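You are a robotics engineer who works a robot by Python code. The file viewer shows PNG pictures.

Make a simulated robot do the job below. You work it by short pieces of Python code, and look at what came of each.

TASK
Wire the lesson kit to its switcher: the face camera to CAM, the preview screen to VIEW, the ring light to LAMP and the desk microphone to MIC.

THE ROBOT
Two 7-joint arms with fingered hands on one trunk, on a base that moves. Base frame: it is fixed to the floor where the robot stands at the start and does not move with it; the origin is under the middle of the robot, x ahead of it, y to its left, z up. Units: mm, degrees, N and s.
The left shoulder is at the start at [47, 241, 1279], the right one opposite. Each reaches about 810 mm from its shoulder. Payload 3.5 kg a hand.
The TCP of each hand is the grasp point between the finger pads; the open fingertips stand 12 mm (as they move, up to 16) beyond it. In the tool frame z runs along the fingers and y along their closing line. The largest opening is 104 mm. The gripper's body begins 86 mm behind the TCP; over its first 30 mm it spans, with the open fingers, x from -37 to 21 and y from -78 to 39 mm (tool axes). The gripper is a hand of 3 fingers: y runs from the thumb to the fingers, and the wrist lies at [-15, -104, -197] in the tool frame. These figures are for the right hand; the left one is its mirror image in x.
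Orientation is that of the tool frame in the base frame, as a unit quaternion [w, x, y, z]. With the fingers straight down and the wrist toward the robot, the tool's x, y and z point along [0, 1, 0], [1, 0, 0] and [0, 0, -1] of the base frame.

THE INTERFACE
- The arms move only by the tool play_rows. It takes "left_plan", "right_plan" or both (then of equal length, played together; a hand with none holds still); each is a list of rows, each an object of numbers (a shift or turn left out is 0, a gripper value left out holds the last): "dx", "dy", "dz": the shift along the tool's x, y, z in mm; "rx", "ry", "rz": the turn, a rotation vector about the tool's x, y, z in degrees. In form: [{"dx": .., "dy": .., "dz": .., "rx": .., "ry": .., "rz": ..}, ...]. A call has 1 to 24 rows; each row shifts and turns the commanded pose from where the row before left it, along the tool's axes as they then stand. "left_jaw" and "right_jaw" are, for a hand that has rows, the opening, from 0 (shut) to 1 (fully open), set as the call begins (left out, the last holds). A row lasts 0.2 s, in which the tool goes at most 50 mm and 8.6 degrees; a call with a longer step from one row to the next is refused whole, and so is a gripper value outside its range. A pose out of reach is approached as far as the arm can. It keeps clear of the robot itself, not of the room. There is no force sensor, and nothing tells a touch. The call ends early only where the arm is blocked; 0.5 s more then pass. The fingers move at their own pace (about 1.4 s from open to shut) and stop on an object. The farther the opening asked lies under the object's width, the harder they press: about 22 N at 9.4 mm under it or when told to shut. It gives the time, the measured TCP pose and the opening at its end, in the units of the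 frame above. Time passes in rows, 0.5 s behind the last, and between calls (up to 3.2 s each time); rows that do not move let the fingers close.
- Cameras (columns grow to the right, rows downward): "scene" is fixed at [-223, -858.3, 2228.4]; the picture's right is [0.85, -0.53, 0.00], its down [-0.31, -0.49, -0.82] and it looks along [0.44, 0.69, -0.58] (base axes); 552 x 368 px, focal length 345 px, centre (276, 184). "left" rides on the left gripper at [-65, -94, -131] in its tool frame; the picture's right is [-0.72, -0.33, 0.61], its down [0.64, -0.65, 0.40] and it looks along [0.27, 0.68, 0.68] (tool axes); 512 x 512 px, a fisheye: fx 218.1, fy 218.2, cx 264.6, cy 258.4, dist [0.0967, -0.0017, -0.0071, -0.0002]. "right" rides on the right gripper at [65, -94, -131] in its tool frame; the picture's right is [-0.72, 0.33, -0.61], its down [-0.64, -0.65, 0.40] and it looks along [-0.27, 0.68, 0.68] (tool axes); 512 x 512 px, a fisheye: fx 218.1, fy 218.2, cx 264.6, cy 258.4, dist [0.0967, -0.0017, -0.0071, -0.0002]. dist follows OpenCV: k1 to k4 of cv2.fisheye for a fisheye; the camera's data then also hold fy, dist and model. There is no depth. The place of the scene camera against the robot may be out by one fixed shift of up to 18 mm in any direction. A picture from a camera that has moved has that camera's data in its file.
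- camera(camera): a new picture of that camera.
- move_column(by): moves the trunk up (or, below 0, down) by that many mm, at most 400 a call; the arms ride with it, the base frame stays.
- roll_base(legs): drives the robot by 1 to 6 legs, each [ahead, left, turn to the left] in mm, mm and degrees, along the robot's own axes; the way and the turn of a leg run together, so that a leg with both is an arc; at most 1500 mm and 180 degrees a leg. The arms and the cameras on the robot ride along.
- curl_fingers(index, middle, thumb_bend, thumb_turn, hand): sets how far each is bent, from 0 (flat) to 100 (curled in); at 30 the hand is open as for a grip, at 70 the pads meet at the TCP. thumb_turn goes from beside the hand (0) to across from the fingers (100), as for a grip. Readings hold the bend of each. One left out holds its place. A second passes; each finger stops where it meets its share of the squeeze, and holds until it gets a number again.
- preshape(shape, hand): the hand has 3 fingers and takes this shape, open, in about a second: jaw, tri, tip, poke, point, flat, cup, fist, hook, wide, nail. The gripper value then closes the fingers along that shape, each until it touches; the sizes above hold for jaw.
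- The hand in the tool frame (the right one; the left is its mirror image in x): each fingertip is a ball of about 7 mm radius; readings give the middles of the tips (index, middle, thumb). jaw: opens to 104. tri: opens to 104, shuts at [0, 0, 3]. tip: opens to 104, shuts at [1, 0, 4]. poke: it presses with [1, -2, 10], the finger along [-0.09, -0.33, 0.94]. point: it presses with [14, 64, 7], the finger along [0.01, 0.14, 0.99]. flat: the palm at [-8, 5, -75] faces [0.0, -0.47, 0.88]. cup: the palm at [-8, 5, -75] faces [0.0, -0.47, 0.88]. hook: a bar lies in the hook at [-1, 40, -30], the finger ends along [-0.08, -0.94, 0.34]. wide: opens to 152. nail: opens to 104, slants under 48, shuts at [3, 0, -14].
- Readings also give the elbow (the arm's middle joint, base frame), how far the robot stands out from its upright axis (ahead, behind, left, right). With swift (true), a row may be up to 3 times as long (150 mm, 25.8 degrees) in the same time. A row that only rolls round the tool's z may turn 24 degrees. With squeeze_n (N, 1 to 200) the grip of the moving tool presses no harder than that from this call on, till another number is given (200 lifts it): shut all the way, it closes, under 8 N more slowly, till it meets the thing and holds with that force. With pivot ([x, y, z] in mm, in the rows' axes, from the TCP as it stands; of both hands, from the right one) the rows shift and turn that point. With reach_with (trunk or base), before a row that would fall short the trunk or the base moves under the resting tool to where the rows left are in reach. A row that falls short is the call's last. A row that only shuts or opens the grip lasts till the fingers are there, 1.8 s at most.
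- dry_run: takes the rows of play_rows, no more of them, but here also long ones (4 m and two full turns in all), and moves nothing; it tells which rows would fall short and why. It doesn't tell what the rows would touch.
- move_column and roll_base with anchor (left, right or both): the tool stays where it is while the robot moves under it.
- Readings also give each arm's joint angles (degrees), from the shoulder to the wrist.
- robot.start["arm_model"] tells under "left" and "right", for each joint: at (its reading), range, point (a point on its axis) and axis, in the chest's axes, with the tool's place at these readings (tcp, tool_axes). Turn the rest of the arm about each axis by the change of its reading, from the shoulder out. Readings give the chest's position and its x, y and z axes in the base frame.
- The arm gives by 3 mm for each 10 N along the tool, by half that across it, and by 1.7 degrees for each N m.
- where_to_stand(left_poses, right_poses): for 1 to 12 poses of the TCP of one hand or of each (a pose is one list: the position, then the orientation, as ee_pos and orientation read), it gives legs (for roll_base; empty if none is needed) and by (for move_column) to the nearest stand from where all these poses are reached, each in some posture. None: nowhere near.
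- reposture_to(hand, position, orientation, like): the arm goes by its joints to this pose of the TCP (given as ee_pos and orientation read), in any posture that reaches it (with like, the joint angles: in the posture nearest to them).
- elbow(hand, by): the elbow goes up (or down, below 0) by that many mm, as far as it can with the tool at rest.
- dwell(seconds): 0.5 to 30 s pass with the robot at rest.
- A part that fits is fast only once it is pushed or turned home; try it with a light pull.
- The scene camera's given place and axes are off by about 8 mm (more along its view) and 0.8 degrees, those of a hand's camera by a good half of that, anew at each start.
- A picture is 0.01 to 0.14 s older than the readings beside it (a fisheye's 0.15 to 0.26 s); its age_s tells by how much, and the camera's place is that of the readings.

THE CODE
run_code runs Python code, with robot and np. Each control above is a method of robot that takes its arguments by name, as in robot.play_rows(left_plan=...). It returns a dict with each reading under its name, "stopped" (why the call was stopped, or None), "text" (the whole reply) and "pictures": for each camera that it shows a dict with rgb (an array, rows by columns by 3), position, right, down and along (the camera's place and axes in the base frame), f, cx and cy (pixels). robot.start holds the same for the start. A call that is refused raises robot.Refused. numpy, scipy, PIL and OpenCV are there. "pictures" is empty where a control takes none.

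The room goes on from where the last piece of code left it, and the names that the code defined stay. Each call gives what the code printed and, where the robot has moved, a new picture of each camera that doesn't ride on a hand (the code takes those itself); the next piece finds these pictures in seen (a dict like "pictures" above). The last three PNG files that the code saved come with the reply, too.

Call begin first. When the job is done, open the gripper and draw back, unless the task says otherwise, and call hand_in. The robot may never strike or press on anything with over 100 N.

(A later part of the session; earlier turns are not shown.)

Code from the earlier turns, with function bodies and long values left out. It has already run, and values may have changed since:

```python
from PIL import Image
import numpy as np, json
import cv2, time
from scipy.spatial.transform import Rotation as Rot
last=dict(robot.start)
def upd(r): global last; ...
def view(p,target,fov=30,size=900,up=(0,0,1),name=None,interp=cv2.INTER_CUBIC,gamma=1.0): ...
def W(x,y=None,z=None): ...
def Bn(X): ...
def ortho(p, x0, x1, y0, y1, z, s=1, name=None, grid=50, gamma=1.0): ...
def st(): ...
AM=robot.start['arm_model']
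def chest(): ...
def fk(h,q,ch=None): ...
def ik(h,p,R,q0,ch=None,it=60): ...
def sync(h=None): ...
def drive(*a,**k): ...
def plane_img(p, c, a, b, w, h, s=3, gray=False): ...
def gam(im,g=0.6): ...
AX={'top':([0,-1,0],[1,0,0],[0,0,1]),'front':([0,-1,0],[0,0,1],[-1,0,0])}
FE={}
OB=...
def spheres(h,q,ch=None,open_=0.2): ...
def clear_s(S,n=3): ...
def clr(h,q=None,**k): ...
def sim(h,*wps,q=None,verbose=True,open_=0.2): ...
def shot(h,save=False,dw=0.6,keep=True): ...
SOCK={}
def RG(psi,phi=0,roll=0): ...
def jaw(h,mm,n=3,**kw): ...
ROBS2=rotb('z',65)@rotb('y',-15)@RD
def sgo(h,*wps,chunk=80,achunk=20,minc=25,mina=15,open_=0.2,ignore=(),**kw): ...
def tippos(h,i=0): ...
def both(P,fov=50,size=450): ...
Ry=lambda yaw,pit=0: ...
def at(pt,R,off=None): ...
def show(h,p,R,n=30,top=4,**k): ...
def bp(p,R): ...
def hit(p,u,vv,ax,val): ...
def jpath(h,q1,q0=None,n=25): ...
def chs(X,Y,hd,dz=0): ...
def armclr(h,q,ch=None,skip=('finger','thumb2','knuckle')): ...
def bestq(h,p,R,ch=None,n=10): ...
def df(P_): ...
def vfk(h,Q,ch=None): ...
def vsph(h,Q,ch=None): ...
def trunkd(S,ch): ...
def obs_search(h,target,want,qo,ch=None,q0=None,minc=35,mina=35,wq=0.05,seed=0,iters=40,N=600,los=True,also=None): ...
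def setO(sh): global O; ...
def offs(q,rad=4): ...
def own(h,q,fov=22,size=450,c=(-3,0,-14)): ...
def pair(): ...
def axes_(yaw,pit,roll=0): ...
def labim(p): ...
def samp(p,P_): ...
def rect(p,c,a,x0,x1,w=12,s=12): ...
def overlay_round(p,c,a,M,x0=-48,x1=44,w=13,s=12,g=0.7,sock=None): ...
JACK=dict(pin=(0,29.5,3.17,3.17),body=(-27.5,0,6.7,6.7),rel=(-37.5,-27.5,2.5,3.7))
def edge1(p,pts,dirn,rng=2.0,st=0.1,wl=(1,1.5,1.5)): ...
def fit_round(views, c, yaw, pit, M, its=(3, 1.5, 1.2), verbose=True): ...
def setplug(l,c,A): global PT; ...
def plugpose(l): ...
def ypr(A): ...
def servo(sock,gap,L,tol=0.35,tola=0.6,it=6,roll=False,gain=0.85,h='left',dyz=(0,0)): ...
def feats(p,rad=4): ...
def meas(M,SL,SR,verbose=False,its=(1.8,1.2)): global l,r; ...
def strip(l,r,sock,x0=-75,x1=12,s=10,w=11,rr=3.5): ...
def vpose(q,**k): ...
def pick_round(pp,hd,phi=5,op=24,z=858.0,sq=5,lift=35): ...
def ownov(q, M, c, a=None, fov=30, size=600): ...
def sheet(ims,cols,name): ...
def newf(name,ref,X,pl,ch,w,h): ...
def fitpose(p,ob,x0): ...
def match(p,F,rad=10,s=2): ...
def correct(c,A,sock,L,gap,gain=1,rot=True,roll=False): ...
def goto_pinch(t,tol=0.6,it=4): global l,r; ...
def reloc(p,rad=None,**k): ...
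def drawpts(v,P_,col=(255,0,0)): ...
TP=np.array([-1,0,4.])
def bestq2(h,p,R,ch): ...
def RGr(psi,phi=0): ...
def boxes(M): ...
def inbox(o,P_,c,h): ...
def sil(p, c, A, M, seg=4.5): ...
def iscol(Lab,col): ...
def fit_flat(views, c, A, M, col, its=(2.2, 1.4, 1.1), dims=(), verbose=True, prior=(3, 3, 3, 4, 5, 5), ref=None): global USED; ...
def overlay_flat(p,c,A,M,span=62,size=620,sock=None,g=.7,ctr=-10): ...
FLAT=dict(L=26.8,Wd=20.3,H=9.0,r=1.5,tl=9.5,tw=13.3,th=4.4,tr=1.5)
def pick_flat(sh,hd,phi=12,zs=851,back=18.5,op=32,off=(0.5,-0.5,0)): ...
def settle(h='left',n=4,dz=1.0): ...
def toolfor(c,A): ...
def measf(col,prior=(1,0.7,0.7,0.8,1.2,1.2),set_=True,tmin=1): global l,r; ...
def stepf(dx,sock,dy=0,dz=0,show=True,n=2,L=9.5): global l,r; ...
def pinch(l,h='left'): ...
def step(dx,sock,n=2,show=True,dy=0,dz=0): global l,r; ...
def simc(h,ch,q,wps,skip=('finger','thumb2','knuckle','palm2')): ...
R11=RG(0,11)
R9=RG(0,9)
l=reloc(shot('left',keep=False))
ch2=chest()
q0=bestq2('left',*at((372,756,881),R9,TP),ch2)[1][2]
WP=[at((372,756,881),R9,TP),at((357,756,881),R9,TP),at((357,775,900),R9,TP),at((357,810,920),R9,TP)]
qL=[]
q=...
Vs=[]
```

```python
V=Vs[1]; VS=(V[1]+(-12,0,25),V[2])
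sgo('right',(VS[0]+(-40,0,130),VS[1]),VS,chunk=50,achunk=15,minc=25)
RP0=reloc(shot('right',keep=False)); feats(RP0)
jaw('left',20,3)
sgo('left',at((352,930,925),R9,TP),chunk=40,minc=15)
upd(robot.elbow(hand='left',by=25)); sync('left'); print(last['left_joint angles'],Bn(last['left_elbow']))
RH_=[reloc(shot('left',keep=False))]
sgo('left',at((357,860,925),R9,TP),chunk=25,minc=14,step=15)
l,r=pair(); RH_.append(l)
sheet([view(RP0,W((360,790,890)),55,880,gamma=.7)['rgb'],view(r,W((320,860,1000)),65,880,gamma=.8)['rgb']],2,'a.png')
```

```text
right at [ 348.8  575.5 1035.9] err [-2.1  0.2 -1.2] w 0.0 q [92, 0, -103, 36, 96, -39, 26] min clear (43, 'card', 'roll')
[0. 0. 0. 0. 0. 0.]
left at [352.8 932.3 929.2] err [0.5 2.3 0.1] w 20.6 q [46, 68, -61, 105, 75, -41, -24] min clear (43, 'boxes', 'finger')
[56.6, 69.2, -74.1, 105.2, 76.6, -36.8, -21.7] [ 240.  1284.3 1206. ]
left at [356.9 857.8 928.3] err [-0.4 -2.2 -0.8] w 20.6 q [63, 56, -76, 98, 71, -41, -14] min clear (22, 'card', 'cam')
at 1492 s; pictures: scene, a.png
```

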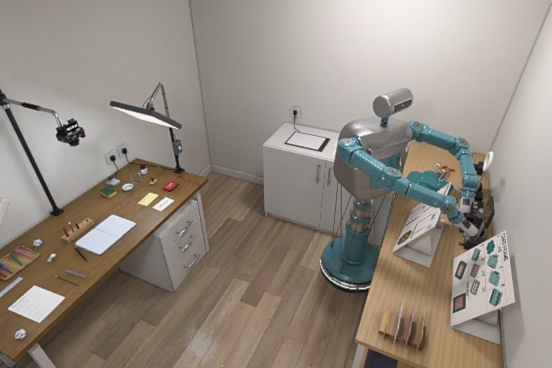

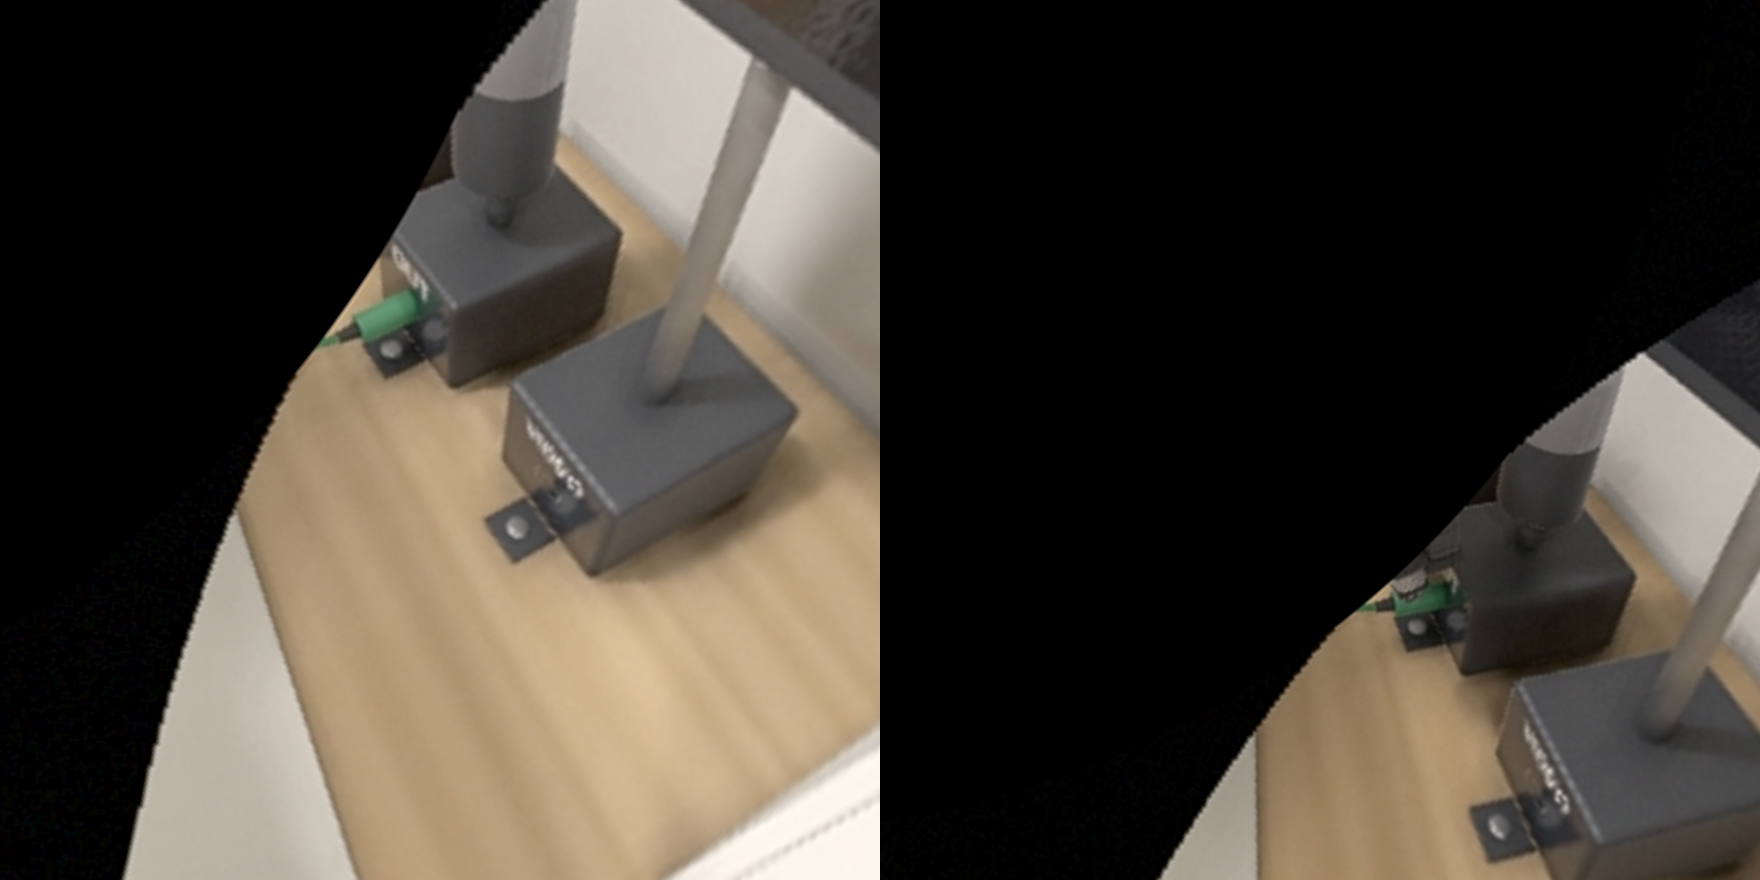

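```python
import inspect
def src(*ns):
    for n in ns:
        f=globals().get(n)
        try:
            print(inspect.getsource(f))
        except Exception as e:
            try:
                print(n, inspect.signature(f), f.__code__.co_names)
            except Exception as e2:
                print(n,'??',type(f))
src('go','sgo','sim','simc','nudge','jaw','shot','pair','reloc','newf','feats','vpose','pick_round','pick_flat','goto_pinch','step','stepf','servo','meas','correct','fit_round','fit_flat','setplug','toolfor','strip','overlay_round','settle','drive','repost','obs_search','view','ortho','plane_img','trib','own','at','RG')
print(SOCK)
print(FE.keys())
print(JACK, FLAT)
st()
```

```text
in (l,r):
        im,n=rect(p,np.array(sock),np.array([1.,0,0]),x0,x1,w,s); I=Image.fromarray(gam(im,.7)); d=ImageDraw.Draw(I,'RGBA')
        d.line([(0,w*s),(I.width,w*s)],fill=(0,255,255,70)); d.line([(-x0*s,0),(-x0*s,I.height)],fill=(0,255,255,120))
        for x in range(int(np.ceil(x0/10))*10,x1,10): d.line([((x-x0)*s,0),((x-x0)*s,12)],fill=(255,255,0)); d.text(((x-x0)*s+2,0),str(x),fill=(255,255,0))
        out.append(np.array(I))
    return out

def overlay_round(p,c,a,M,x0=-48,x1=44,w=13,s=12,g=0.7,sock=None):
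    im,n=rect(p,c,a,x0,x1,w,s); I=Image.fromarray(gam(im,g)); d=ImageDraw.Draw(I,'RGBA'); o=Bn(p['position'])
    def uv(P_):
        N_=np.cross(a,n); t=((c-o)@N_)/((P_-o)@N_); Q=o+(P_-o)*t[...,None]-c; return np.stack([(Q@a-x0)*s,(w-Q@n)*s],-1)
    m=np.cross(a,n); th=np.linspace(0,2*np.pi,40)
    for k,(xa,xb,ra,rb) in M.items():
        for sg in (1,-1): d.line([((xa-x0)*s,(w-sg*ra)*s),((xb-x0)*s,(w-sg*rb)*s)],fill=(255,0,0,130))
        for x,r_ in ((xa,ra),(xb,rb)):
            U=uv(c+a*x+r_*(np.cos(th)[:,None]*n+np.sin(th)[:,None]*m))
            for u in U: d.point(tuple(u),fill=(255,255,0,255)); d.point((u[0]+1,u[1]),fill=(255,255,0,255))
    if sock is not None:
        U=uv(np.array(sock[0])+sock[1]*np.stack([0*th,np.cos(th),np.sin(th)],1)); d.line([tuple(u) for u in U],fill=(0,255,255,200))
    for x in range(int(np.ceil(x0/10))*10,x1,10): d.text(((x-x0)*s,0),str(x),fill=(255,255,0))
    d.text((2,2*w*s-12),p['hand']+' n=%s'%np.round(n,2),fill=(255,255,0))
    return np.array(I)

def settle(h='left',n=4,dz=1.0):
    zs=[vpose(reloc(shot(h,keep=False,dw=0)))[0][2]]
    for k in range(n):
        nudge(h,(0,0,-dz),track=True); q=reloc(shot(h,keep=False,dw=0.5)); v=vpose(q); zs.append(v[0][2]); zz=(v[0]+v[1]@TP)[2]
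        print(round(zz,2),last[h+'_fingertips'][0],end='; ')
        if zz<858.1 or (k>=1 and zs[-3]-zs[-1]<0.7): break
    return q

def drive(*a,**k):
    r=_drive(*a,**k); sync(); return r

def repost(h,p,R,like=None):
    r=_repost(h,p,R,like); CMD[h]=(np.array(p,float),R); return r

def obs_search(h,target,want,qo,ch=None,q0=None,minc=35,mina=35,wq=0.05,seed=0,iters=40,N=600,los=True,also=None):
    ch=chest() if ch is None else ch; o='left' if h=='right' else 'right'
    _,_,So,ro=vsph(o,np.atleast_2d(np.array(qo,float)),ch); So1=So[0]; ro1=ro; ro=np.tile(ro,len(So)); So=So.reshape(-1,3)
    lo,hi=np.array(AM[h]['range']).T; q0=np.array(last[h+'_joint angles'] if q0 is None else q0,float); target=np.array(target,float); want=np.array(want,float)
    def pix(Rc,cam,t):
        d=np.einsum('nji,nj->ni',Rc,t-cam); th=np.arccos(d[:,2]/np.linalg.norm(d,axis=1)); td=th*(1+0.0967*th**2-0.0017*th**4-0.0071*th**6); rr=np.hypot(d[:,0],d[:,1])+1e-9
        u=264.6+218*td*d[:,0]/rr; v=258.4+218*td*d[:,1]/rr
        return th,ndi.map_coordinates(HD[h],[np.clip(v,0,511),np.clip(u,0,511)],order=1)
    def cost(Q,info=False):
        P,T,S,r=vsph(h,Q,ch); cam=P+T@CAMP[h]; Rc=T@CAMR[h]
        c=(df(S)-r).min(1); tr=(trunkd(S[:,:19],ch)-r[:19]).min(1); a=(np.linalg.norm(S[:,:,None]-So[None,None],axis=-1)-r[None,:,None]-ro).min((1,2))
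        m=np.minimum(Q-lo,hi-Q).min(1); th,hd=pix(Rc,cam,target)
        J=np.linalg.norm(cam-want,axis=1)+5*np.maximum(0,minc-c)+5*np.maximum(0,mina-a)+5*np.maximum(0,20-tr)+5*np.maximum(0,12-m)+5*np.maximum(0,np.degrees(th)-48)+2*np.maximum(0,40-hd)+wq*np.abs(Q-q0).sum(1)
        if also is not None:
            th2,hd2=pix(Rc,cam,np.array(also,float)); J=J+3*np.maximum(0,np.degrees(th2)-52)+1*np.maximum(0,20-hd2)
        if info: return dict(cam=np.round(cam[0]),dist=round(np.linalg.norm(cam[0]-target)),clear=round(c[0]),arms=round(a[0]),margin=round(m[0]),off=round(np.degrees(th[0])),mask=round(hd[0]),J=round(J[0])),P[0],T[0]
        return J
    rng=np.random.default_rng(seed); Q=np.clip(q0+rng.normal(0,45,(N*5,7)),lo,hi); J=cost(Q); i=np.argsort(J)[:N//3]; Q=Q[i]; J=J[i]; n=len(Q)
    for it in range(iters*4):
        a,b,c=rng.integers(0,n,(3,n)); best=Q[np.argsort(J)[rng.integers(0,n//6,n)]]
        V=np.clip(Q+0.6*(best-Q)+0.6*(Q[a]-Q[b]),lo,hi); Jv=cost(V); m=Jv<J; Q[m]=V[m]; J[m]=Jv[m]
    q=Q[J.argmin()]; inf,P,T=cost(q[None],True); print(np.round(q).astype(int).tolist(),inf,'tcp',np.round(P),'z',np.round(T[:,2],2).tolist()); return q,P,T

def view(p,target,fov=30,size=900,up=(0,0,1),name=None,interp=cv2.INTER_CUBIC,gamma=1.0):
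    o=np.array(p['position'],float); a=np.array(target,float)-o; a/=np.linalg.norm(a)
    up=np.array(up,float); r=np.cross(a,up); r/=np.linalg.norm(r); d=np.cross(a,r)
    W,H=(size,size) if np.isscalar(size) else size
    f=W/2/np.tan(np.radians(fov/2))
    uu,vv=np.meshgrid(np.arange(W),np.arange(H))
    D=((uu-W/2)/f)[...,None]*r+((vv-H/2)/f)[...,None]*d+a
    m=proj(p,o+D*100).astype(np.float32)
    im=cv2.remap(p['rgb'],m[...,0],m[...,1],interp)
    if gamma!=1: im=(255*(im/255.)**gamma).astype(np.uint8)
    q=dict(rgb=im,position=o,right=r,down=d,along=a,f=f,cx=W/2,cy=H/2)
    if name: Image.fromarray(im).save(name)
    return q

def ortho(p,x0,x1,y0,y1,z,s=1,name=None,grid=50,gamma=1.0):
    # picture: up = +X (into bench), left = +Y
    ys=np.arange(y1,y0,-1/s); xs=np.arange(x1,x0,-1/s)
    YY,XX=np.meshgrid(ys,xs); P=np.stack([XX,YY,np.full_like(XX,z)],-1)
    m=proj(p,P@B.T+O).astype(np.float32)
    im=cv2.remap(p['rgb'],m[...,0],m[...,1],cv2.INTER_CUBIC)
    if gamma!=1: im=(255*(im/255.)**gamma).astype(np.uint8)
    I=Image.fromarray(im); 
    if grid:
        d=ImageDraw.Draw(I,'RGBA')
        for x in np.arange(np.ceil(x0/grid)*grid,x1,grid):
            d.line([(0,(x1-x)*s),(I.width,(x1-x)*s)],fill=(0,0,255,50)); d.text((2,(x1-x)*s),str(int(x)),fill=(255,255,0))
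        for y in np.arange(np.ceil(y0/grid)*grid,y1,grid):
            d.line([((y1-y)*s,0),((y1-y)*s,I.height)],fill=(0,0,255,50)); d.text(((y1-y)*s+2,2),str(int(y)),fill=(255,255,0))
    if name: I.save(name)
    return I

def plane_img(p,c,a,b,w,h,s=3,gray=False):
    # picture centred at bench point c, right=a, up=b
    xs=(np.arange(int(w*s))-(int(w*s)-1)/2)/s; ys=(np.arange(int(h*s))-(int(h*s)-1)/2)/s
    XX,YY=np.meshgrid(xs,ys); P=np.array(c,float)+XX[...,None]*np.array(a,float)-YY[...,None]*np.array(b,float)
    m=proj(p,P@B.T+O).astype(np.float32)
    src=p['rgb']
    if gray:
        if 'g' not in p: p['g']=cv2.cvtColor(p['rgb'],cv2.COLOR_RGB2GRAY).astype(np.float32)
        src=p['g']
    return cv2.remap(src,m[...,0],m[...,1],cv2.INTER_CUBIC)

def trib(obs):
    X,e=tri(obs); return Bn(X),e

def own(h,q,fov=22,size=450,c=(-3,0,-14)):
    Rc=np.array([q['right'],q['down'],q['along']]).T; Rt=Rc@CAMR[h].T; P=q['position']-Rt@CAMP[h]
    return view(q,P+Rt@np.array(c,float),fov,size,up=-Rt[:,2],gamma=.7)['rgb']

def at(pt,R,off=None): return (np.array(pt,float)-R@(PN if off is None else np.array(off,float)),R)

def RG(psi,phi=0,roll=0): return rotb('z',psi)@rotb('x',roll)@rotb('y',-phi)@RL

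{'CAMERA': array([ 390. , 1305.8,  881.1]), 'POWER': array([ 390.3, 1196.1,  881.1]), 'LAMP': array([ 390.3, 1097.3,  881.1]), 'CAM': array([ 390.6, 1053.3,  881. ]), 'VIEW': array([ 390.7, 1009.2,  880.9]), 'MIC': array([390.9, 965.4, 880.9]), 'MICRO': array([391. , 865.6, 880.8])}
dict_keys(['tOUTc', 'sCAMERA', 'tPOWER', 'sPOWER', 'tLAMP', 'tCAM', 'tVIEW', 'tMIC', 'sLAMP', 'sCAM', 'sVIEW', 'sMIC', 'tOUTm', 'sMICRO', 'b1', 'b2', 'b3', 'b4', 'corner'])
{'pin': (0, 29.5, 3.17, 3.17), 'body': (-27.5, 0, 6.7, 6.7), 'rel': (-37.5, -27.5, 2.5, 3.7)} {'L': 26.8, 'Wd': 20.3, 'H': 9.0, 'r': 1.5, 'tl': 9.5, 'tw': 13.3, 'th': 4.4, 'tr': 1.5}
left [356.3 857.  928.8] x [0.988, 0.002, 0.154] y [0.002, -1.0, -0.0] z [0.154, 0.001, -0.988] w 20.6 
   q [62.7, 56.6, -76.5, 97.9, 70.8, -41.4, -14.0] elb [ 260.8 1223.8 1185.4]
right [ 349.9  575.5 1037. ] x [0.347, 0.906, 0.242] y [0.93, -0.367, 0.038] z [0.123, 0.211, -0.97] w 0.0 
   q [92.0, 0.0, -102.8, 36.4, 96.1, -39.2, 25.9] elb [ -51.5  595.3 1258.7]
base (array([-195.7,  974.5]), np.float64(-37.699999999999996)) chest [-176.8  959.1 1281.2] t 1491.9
at 1492 s; pictures: none, as the robot has not moved
```

```python
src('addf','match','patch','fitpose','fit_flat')
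l,r=pair(); print(l['nf'],r['nf'])
Image.fromarray(np.hstack([cv2.resize(gam(l['rgb'],.7),None,fx=1.8,fy=1.8,interpolation=cv2.INTER_CUBIC),cv2.resize(gam(r['rgb'],.7),None,fx=1.8,fy=1.8,interpolation=cv2.INTER_CUBIC)])).save('a.png')
```

```text
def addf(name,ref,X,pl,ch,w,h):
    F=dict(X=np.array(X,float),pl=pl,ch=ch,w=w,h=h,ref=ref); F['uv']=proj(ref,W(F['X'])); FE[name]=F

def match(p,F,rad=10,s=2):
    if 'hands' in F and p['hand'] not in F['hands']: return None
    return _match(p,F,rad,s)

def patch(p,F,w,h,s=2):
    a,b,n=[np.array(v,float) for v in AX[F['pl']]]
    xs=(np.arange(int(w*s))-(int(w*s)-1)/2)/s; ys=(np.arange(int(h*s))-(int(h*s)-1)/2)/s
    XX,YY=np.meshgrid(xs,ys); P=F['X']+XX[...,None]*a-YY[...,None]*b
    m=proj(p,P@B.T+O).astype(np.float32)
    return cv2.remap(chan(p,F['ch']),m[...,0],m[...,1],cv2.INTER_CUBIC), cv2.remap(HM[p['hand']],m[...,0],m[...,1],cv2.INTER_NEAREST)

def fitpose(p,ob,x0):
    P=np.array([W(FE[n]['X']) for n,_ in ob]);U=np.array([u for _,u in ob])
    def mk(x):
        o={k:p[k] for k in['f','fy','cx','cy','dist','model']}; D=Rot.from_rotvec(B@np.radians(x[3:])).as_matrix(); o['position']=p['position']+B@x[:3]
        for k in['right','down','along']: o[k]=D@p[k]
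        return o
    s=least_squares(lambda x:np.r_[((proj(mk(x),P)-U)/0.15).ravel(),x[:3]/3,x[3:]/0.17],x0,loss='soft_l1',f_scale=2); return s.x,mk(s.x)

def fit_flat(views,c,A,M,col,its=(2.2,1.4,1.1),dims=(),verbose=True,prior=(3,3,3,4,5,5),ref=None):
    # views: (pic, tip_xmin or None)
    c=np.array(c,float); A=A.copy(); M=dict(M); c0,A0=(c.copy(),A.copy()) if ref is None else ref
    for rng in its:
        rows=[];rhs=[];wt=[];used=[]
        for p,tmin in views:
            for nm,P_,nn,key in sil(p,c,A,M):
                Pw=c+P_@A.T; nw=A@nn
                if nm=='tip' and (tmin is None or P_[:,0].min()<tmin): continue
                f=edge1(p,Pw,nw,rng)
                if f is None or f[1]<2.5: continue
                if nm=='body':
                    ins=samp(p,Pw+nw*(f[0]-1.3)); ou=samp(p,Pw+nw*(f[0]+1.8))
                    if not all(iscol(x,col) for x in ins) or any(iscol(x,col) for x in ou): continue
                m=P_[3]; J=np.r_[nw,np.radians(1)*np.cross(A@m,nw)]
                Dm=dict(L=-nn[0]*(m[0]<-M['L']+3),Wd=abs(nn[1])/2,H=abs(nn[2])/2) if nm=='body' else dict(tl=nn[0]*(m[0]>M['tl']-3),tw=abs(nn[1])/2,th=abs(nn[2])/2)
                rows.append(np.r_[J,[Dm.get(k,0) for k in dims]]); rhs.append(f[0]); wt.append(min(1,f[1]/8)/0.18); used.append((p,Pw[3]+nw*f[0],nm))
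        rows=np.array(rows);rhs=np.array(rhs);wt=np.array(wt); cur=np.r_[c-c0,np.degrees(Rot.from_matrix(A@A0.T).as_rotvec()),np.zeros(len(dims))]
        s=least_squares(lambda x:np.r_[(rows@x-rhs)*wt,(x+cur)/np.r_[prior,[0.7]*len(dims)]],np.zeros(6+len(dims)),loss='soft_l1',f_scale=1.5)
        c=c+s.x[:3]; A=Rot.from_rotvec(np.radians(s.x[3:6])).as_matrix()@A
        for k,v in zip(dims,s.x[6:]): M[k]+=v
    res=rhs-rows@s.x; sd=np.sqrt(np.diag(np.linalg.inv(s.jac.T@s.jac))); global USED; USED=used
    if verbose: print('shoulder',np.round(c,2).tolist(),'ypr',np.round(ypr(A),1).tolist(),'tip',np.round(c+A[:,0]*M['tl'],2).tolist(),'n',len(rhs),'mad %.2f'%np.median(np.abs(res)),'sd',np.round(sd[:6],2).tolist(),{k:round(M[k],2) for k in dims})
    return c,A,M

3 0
at 1492 s; pictures: scene, a.png
```

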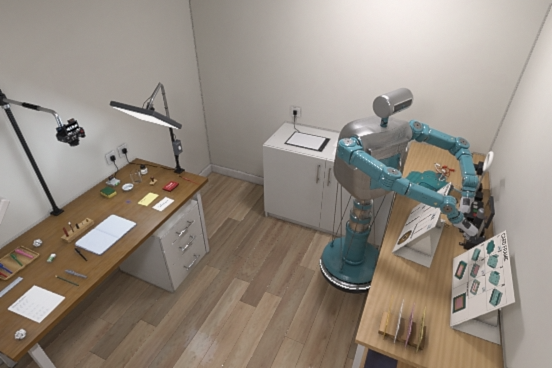

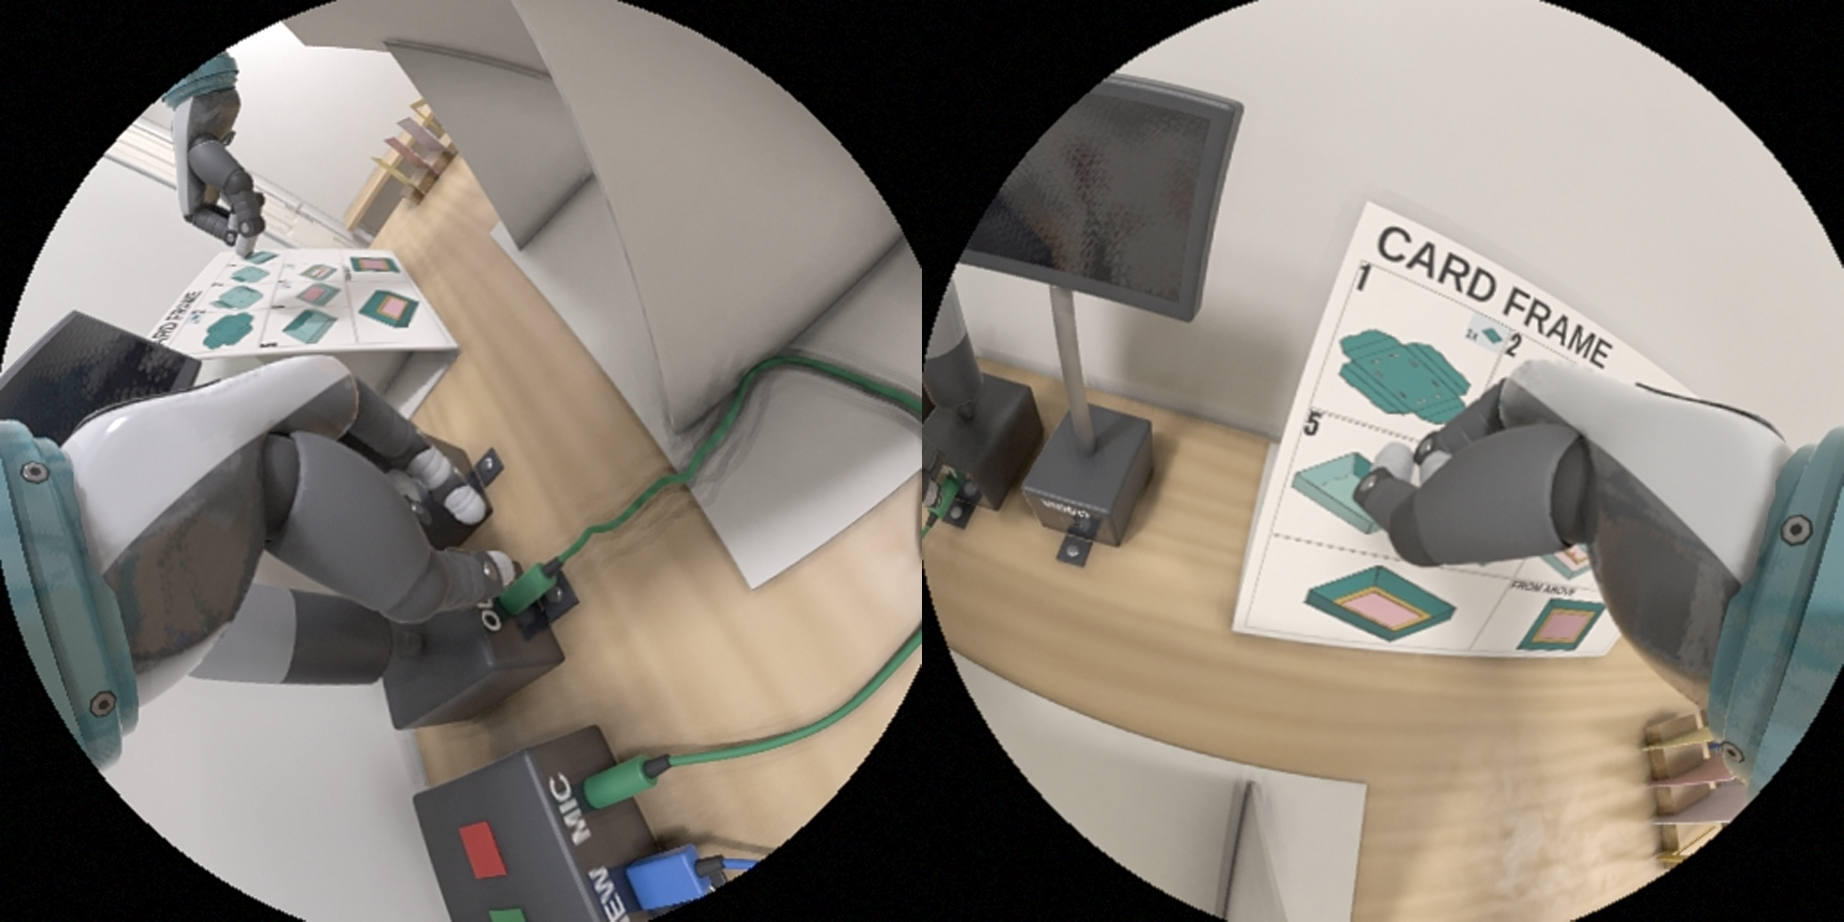

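```python
print(len(RH_))
sim('left',at((357,835,925),R9,TP),at((357,810,920),R9,TP),at((357,775,900),R9,TP),at((357,756,881),R9,TP),at((372,756,881),R9,TP))
RH_.append(l)
sgo('left',at((357,833,925),R9,TP),minc=12,chunk=25,ignore=('table',)); l1=reloc(shot('left',keep=False)); RH_.append(l1); print(l1['nf'],l1['shift'])
sgo('left',at((357,810,920),R9,TP),minc=12,chunk=25,ignore=('table',)); l,r=pair(); RH_.append(l); print(l['nf'],l['shift'])
def big(*ps,s=1.8,g=.7,name='a.png'):
    Image.fromarray(np.hstack([cv2.resize(gam(p['rgb'],g),None,fx=s,fy=s,interpolation=cv2.INTER_CUBIC) for p in ps])).save(name)
big(l,r)
```

```text
2
[357.4 835.  929.1] ok q [64, 52, -77, 95, 70, -43, -13] margin 49 clear (18, 'card', 'cam') arms (213, 'knuckle', 'thumb2')
[357.4 810.  924.1] ok q [65, 48, -77, 91, 69, -43, -12] margin 53 clear (23, 'card', 'cam') arms (192, 'knuckle', 'thumb2')
[357.4 775.  904.1] ok q [64, 40, -78, 82, 68, -42, -13] margin 62 clear (19, 'card', 'cam') arms (171, 'knuckle', 'thumb2')
[357.4 756.  885.1] ok q [64, 36, -78, 76, 68, -40, -15] margin 59 clear (16, 'boxes', 'finger') arms (166, 'palm2', 'thumb2')
[372.4 756.  885.1] ok q [64, 35, -78, 72, 72, -40, -20] margin 58 clear (1, 'boxes', 'finger') arms (169, 'palm2', 'thumb2')
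left at [356.9 830.  929.2] err [-0.5 -3.   0.1] w 20.6 q [64, 52, -76, 94, 70, -43, -13] min clear (17, 'card', 'cam')
2 [ 1.  -1.7  0.4 -0.  -0.   0. ]
left at [358.2 806.3 923.2] err [ 0.8 -3.7 -0.9] w 20.6 q [64, 47, -76, 90, 68, -43, -12] min clear (24, 'card', 'cam')
2 [ 0.9 -1.5  0.6 -0.  -0.   0. ]
at 1495 s; pictures: scene, a.png
```

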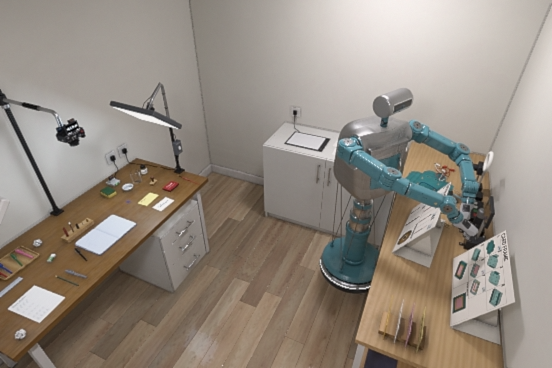

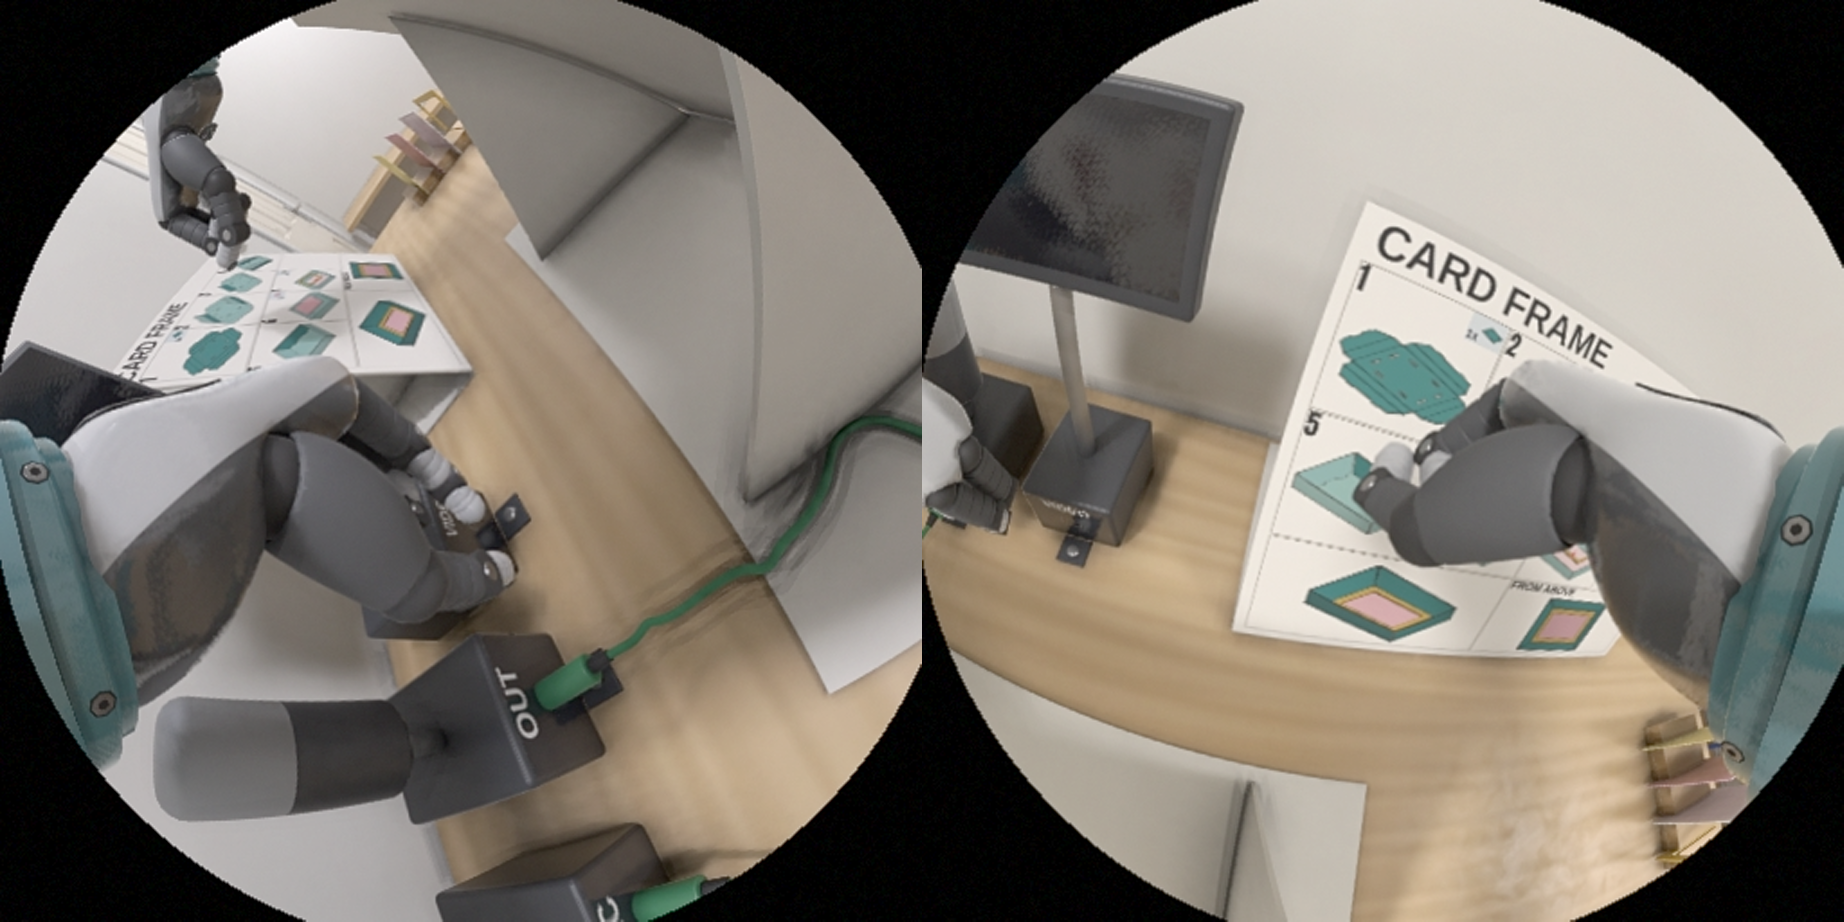

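```python
sgo('left',at((357,792,910),R9,TP),minc=12,chunk=25,ignore=('table',)); l1=reloc(shot('left',keep=False)); RH_.append(l1); print(l1['nf'],l1['shift'])
sgo('left',at((357,777,900),R9,TP),minc=12,chunk=25,ignore=('table',)); l1=reloc(shot('left',keep=False)); RH_.append(l1); print(l1['nf'],l1['shift'])
l,r=pair()
big(l,r)
```

```text
left at [356.6 787.9 914.2] err [-0.7 -4.1  0.1] w 20.6 q [64, 43, -77, 86, 68, -43, -13] min clear (19, 'card', 'cam')
1 [ 0.9 -2.6  1.1 -0.  -0.  -0. ]
left at [357.7 772.8 903.5] err [ 0.3 -4.2 -0.6] w 20.6 q [64, 40, -77, 82, 67, -42, -14] min clear (19, 'card', 'cam')
1 [ 1.2 -0.8  1.2 -0.  -0.  -0. ]
at 1498 s; pictures: scene, a.png
```

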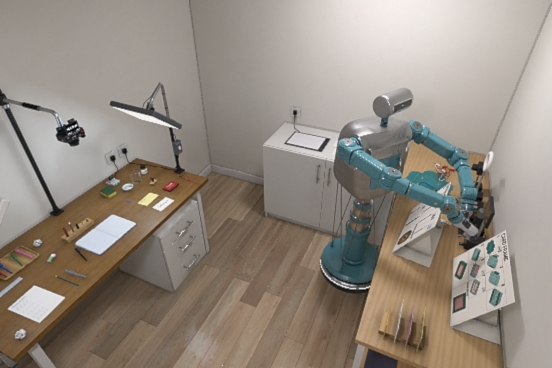

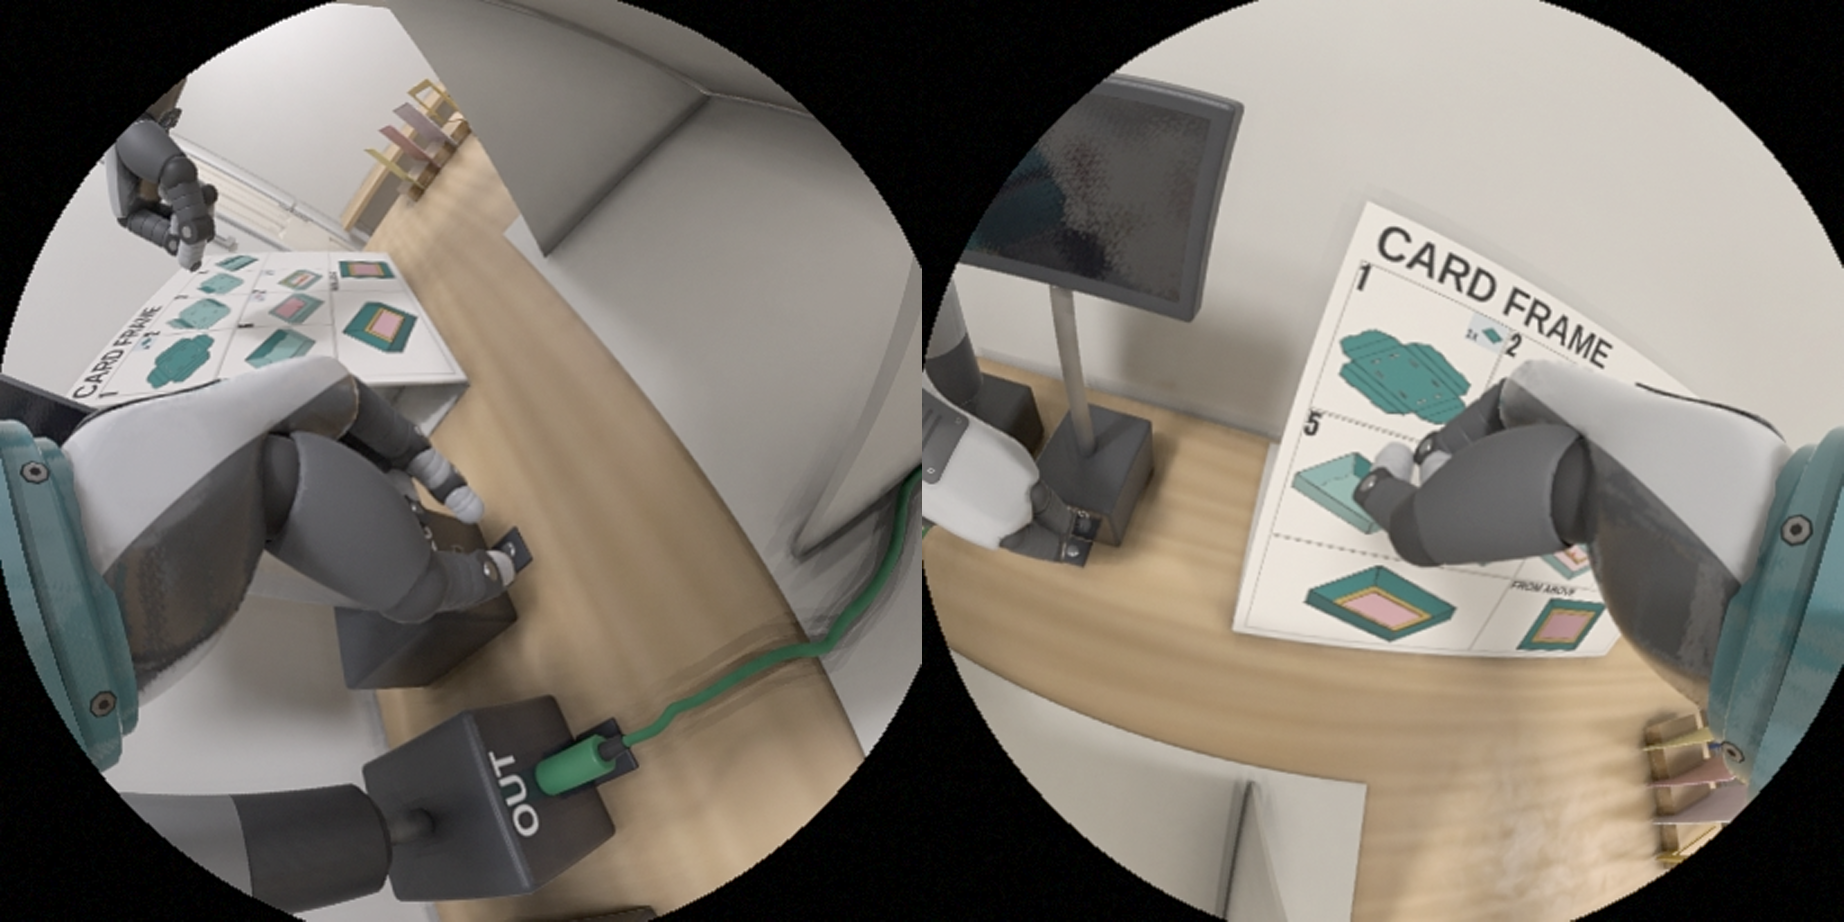

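```python
RH_.append(l)
sgo('left',at((355,768,890),R9,TP),minc=10,chunk=25,ignore=('table',)); l1=reloc(shot('left',keep=False)); RH_.append(l1); print(l1['nf'],l1['shift'])
sgo('left',at((353,760,881),R9,TP),minc=10,chunk=25,ignore=('table',))
l,r=pair(); RH_.append(l); print(l['nf'],l['shift'])
big(l,r)
```

```text
left at [356.5 764.5 892.6] err [ 1.1 -3.5 -1.5] w 20.6 q [63, 38, -77, 79, 67, -41, -14] min clear (16, 'card', 'cam')
1 [ 0.5 -0.2  0.5 -0.  -0.  -0. ]
left at [352.8 756.9 884.4] err [-0.5 -3.1 -0.7] w 20.6 q [63, 36, -77, 77, 66, -40, -14] min clear (12, 'card', 'cam')
0 [0. 0. 0. 0. 0. 0.]
at 1501 s; pictures: scene, a.png
```

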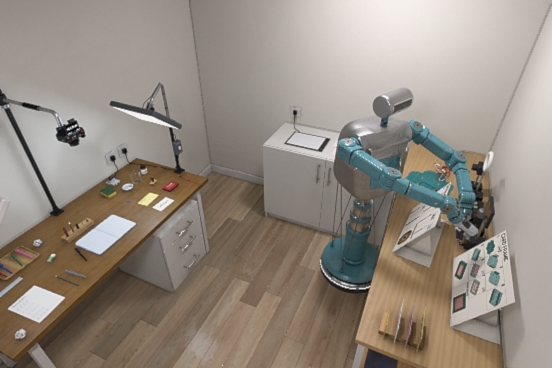

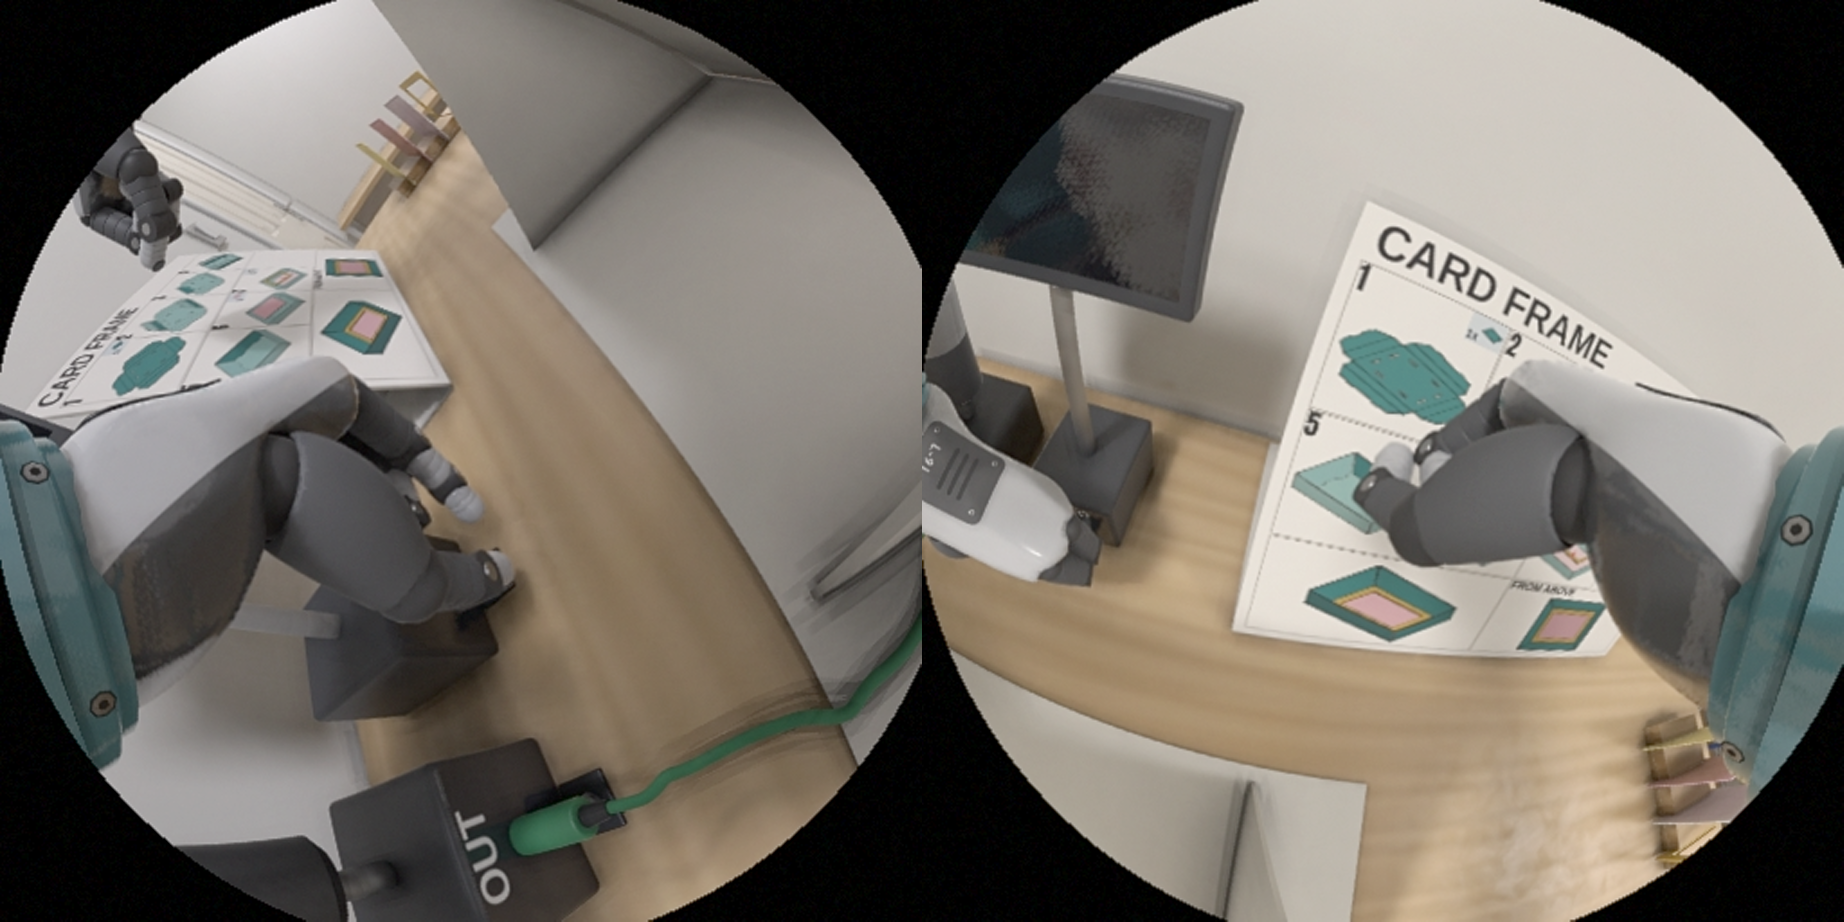

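```python
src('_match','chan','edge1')
print(AX); print({n:(np.round(F['X'],1).tolist(),F['pl'],F['ch'],F['w'],F['h']) for n,F in FE.items()})
print(len(RH_),[np.round(Bn(p['position'])).tolist() for p in RH_])
ims=[gam(plane_img(p,(391.2,810,885),(0,-1,0),(0,0,1),200,90,s=4),.6) for p in RH_[1:]+[RP0]]
sheet(ims,2,'a.png') if False else None
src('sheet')
```

```text
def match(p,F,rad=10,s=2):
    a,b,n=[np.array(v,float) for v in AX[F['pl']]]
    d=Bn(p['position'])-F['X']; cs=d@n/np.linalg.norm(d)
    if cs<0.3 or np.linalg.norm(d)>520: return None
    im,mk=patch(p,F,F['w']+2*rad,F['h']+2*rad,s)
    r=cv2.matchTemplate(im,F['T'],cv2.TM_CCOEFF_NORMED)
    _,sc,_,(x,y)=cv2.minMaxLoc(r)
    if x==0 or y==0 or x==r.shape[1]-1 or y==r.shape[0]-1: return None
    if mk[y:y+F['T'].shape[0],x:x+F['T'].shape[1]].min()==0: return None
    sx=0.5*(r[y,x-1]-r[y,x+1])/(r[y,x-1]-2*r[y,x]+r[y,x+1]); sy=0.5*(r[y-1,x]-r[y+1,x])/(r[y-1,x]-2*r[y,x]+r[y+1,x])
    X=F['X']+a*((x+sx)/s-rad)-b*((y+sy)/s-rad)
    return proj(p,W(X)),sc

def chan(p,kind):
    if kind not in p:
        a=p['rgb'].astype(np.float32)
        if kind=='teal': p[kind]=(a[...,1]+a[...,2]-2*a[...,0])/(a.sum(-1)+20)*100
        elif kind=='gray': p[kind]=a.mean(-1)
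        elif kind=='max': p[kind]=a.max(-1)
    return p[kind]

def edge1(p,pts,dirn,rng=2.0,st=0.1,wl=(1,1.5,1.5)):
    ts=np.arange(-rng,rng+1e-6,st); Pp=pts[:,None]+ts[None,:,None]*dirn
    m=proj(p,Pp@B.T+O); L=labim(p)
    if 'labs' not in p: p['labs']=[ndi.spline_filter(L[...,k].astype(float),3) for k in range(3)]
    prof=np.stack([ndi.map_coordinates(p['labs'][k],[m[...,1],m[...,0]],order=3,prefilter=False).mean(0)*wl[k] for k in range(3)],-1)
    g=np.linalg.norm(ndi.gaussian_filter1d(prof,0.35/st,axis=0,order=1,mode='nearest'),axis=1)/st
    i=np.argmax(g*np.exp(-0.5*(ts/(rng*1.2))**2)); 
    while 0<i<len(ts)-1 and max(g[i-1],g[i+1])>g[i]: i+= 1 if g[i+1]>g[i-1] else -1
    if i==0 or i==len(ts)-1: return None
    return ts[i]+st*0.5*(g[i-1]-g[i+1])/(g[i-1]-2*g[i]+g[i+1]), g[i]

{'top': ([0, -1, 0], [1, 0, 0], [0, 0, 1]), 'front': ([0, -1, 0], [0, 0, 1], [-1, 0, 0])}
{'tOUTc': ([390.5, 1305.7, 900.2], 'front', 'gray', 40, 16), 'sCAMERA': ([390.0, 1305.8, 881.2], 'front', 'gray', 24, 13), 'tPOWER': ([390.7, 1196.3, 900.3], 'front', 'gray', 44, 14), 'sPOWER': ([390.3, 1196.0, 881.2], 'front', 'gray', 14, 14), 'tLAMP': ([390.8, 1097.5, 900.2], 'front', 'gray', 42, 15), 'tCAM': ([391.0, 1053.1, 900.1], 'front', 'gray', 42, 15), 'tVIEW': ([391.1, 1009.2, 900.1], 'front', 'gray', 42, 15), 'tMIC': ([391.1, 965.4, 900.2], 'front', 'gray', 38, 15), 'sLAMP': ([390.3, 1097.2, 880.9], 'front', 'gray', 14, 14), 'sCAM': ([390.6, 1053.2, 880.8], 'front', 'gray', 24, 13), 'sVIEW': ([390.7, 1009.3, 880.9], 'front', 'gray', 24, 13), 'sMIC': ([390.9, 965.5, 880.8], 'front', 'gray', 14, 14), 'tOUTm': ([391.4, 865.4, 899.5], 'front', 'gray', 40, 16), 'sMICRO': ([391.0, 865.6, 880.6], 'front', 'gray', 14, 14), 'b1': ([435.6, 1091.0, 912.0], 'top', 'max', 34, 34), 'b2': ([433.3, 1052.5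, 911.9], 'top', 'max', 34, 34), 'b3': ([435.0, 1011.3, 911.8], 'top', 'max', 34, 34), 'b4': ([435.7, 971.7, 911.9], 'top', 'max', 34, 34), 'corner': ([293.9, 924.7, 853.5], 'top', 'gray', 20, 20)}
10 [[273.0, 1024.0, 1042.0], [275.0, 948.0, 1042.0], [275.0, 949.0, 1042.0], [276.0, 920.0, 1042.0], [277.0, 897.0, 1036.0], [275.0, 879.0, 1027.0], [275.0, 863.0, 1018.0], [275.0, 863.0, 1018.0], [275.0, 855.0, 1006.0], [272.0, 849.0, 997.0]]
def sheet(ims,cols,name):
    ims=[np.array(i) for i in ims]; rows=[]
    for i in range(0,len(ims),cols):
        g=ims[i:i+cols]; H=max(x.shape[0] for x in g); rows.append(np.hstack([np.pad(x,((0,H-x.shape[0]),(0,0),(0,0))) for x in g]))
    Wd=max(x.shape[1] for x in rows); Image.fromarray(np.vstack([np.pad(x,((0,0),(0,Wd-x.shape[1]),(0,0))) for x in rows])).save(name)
at 1501 s; pictures: none, as the robot has not moved
```

```python
PS=[RH_[i] for i in (1,3,4,5,6,8,9)]
ims=[gam(plane_img(p,(391.2,810,880),(0,-1,0),(0,0,1),200,80,s=4),.6) for p in PS+[RP0]]
sheet(ims,2,'a.png')
ims=[np.array(ortho(p,240,480,640,940,852.5,s=2,grid=50,gamma=.7)) for p in [PS[0],PS[2],PS[4],PS[6],RP0]]
sheet(ims,3,'b.png')
print(OB.get('card2') if isinstance(OB,dict) else OB)
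```

```text
[[ 335.   632.   853. ]
 [ 339.1  632.   859.8]
 [ 343.2  632.   866.7]
 ...
 [ 476.8  230.  1099.3]
 [ 480.9  230.  1106.2]
 [ 485.   230.  1113. ]]
at 1501 s; pictures: a.png, b.png
```

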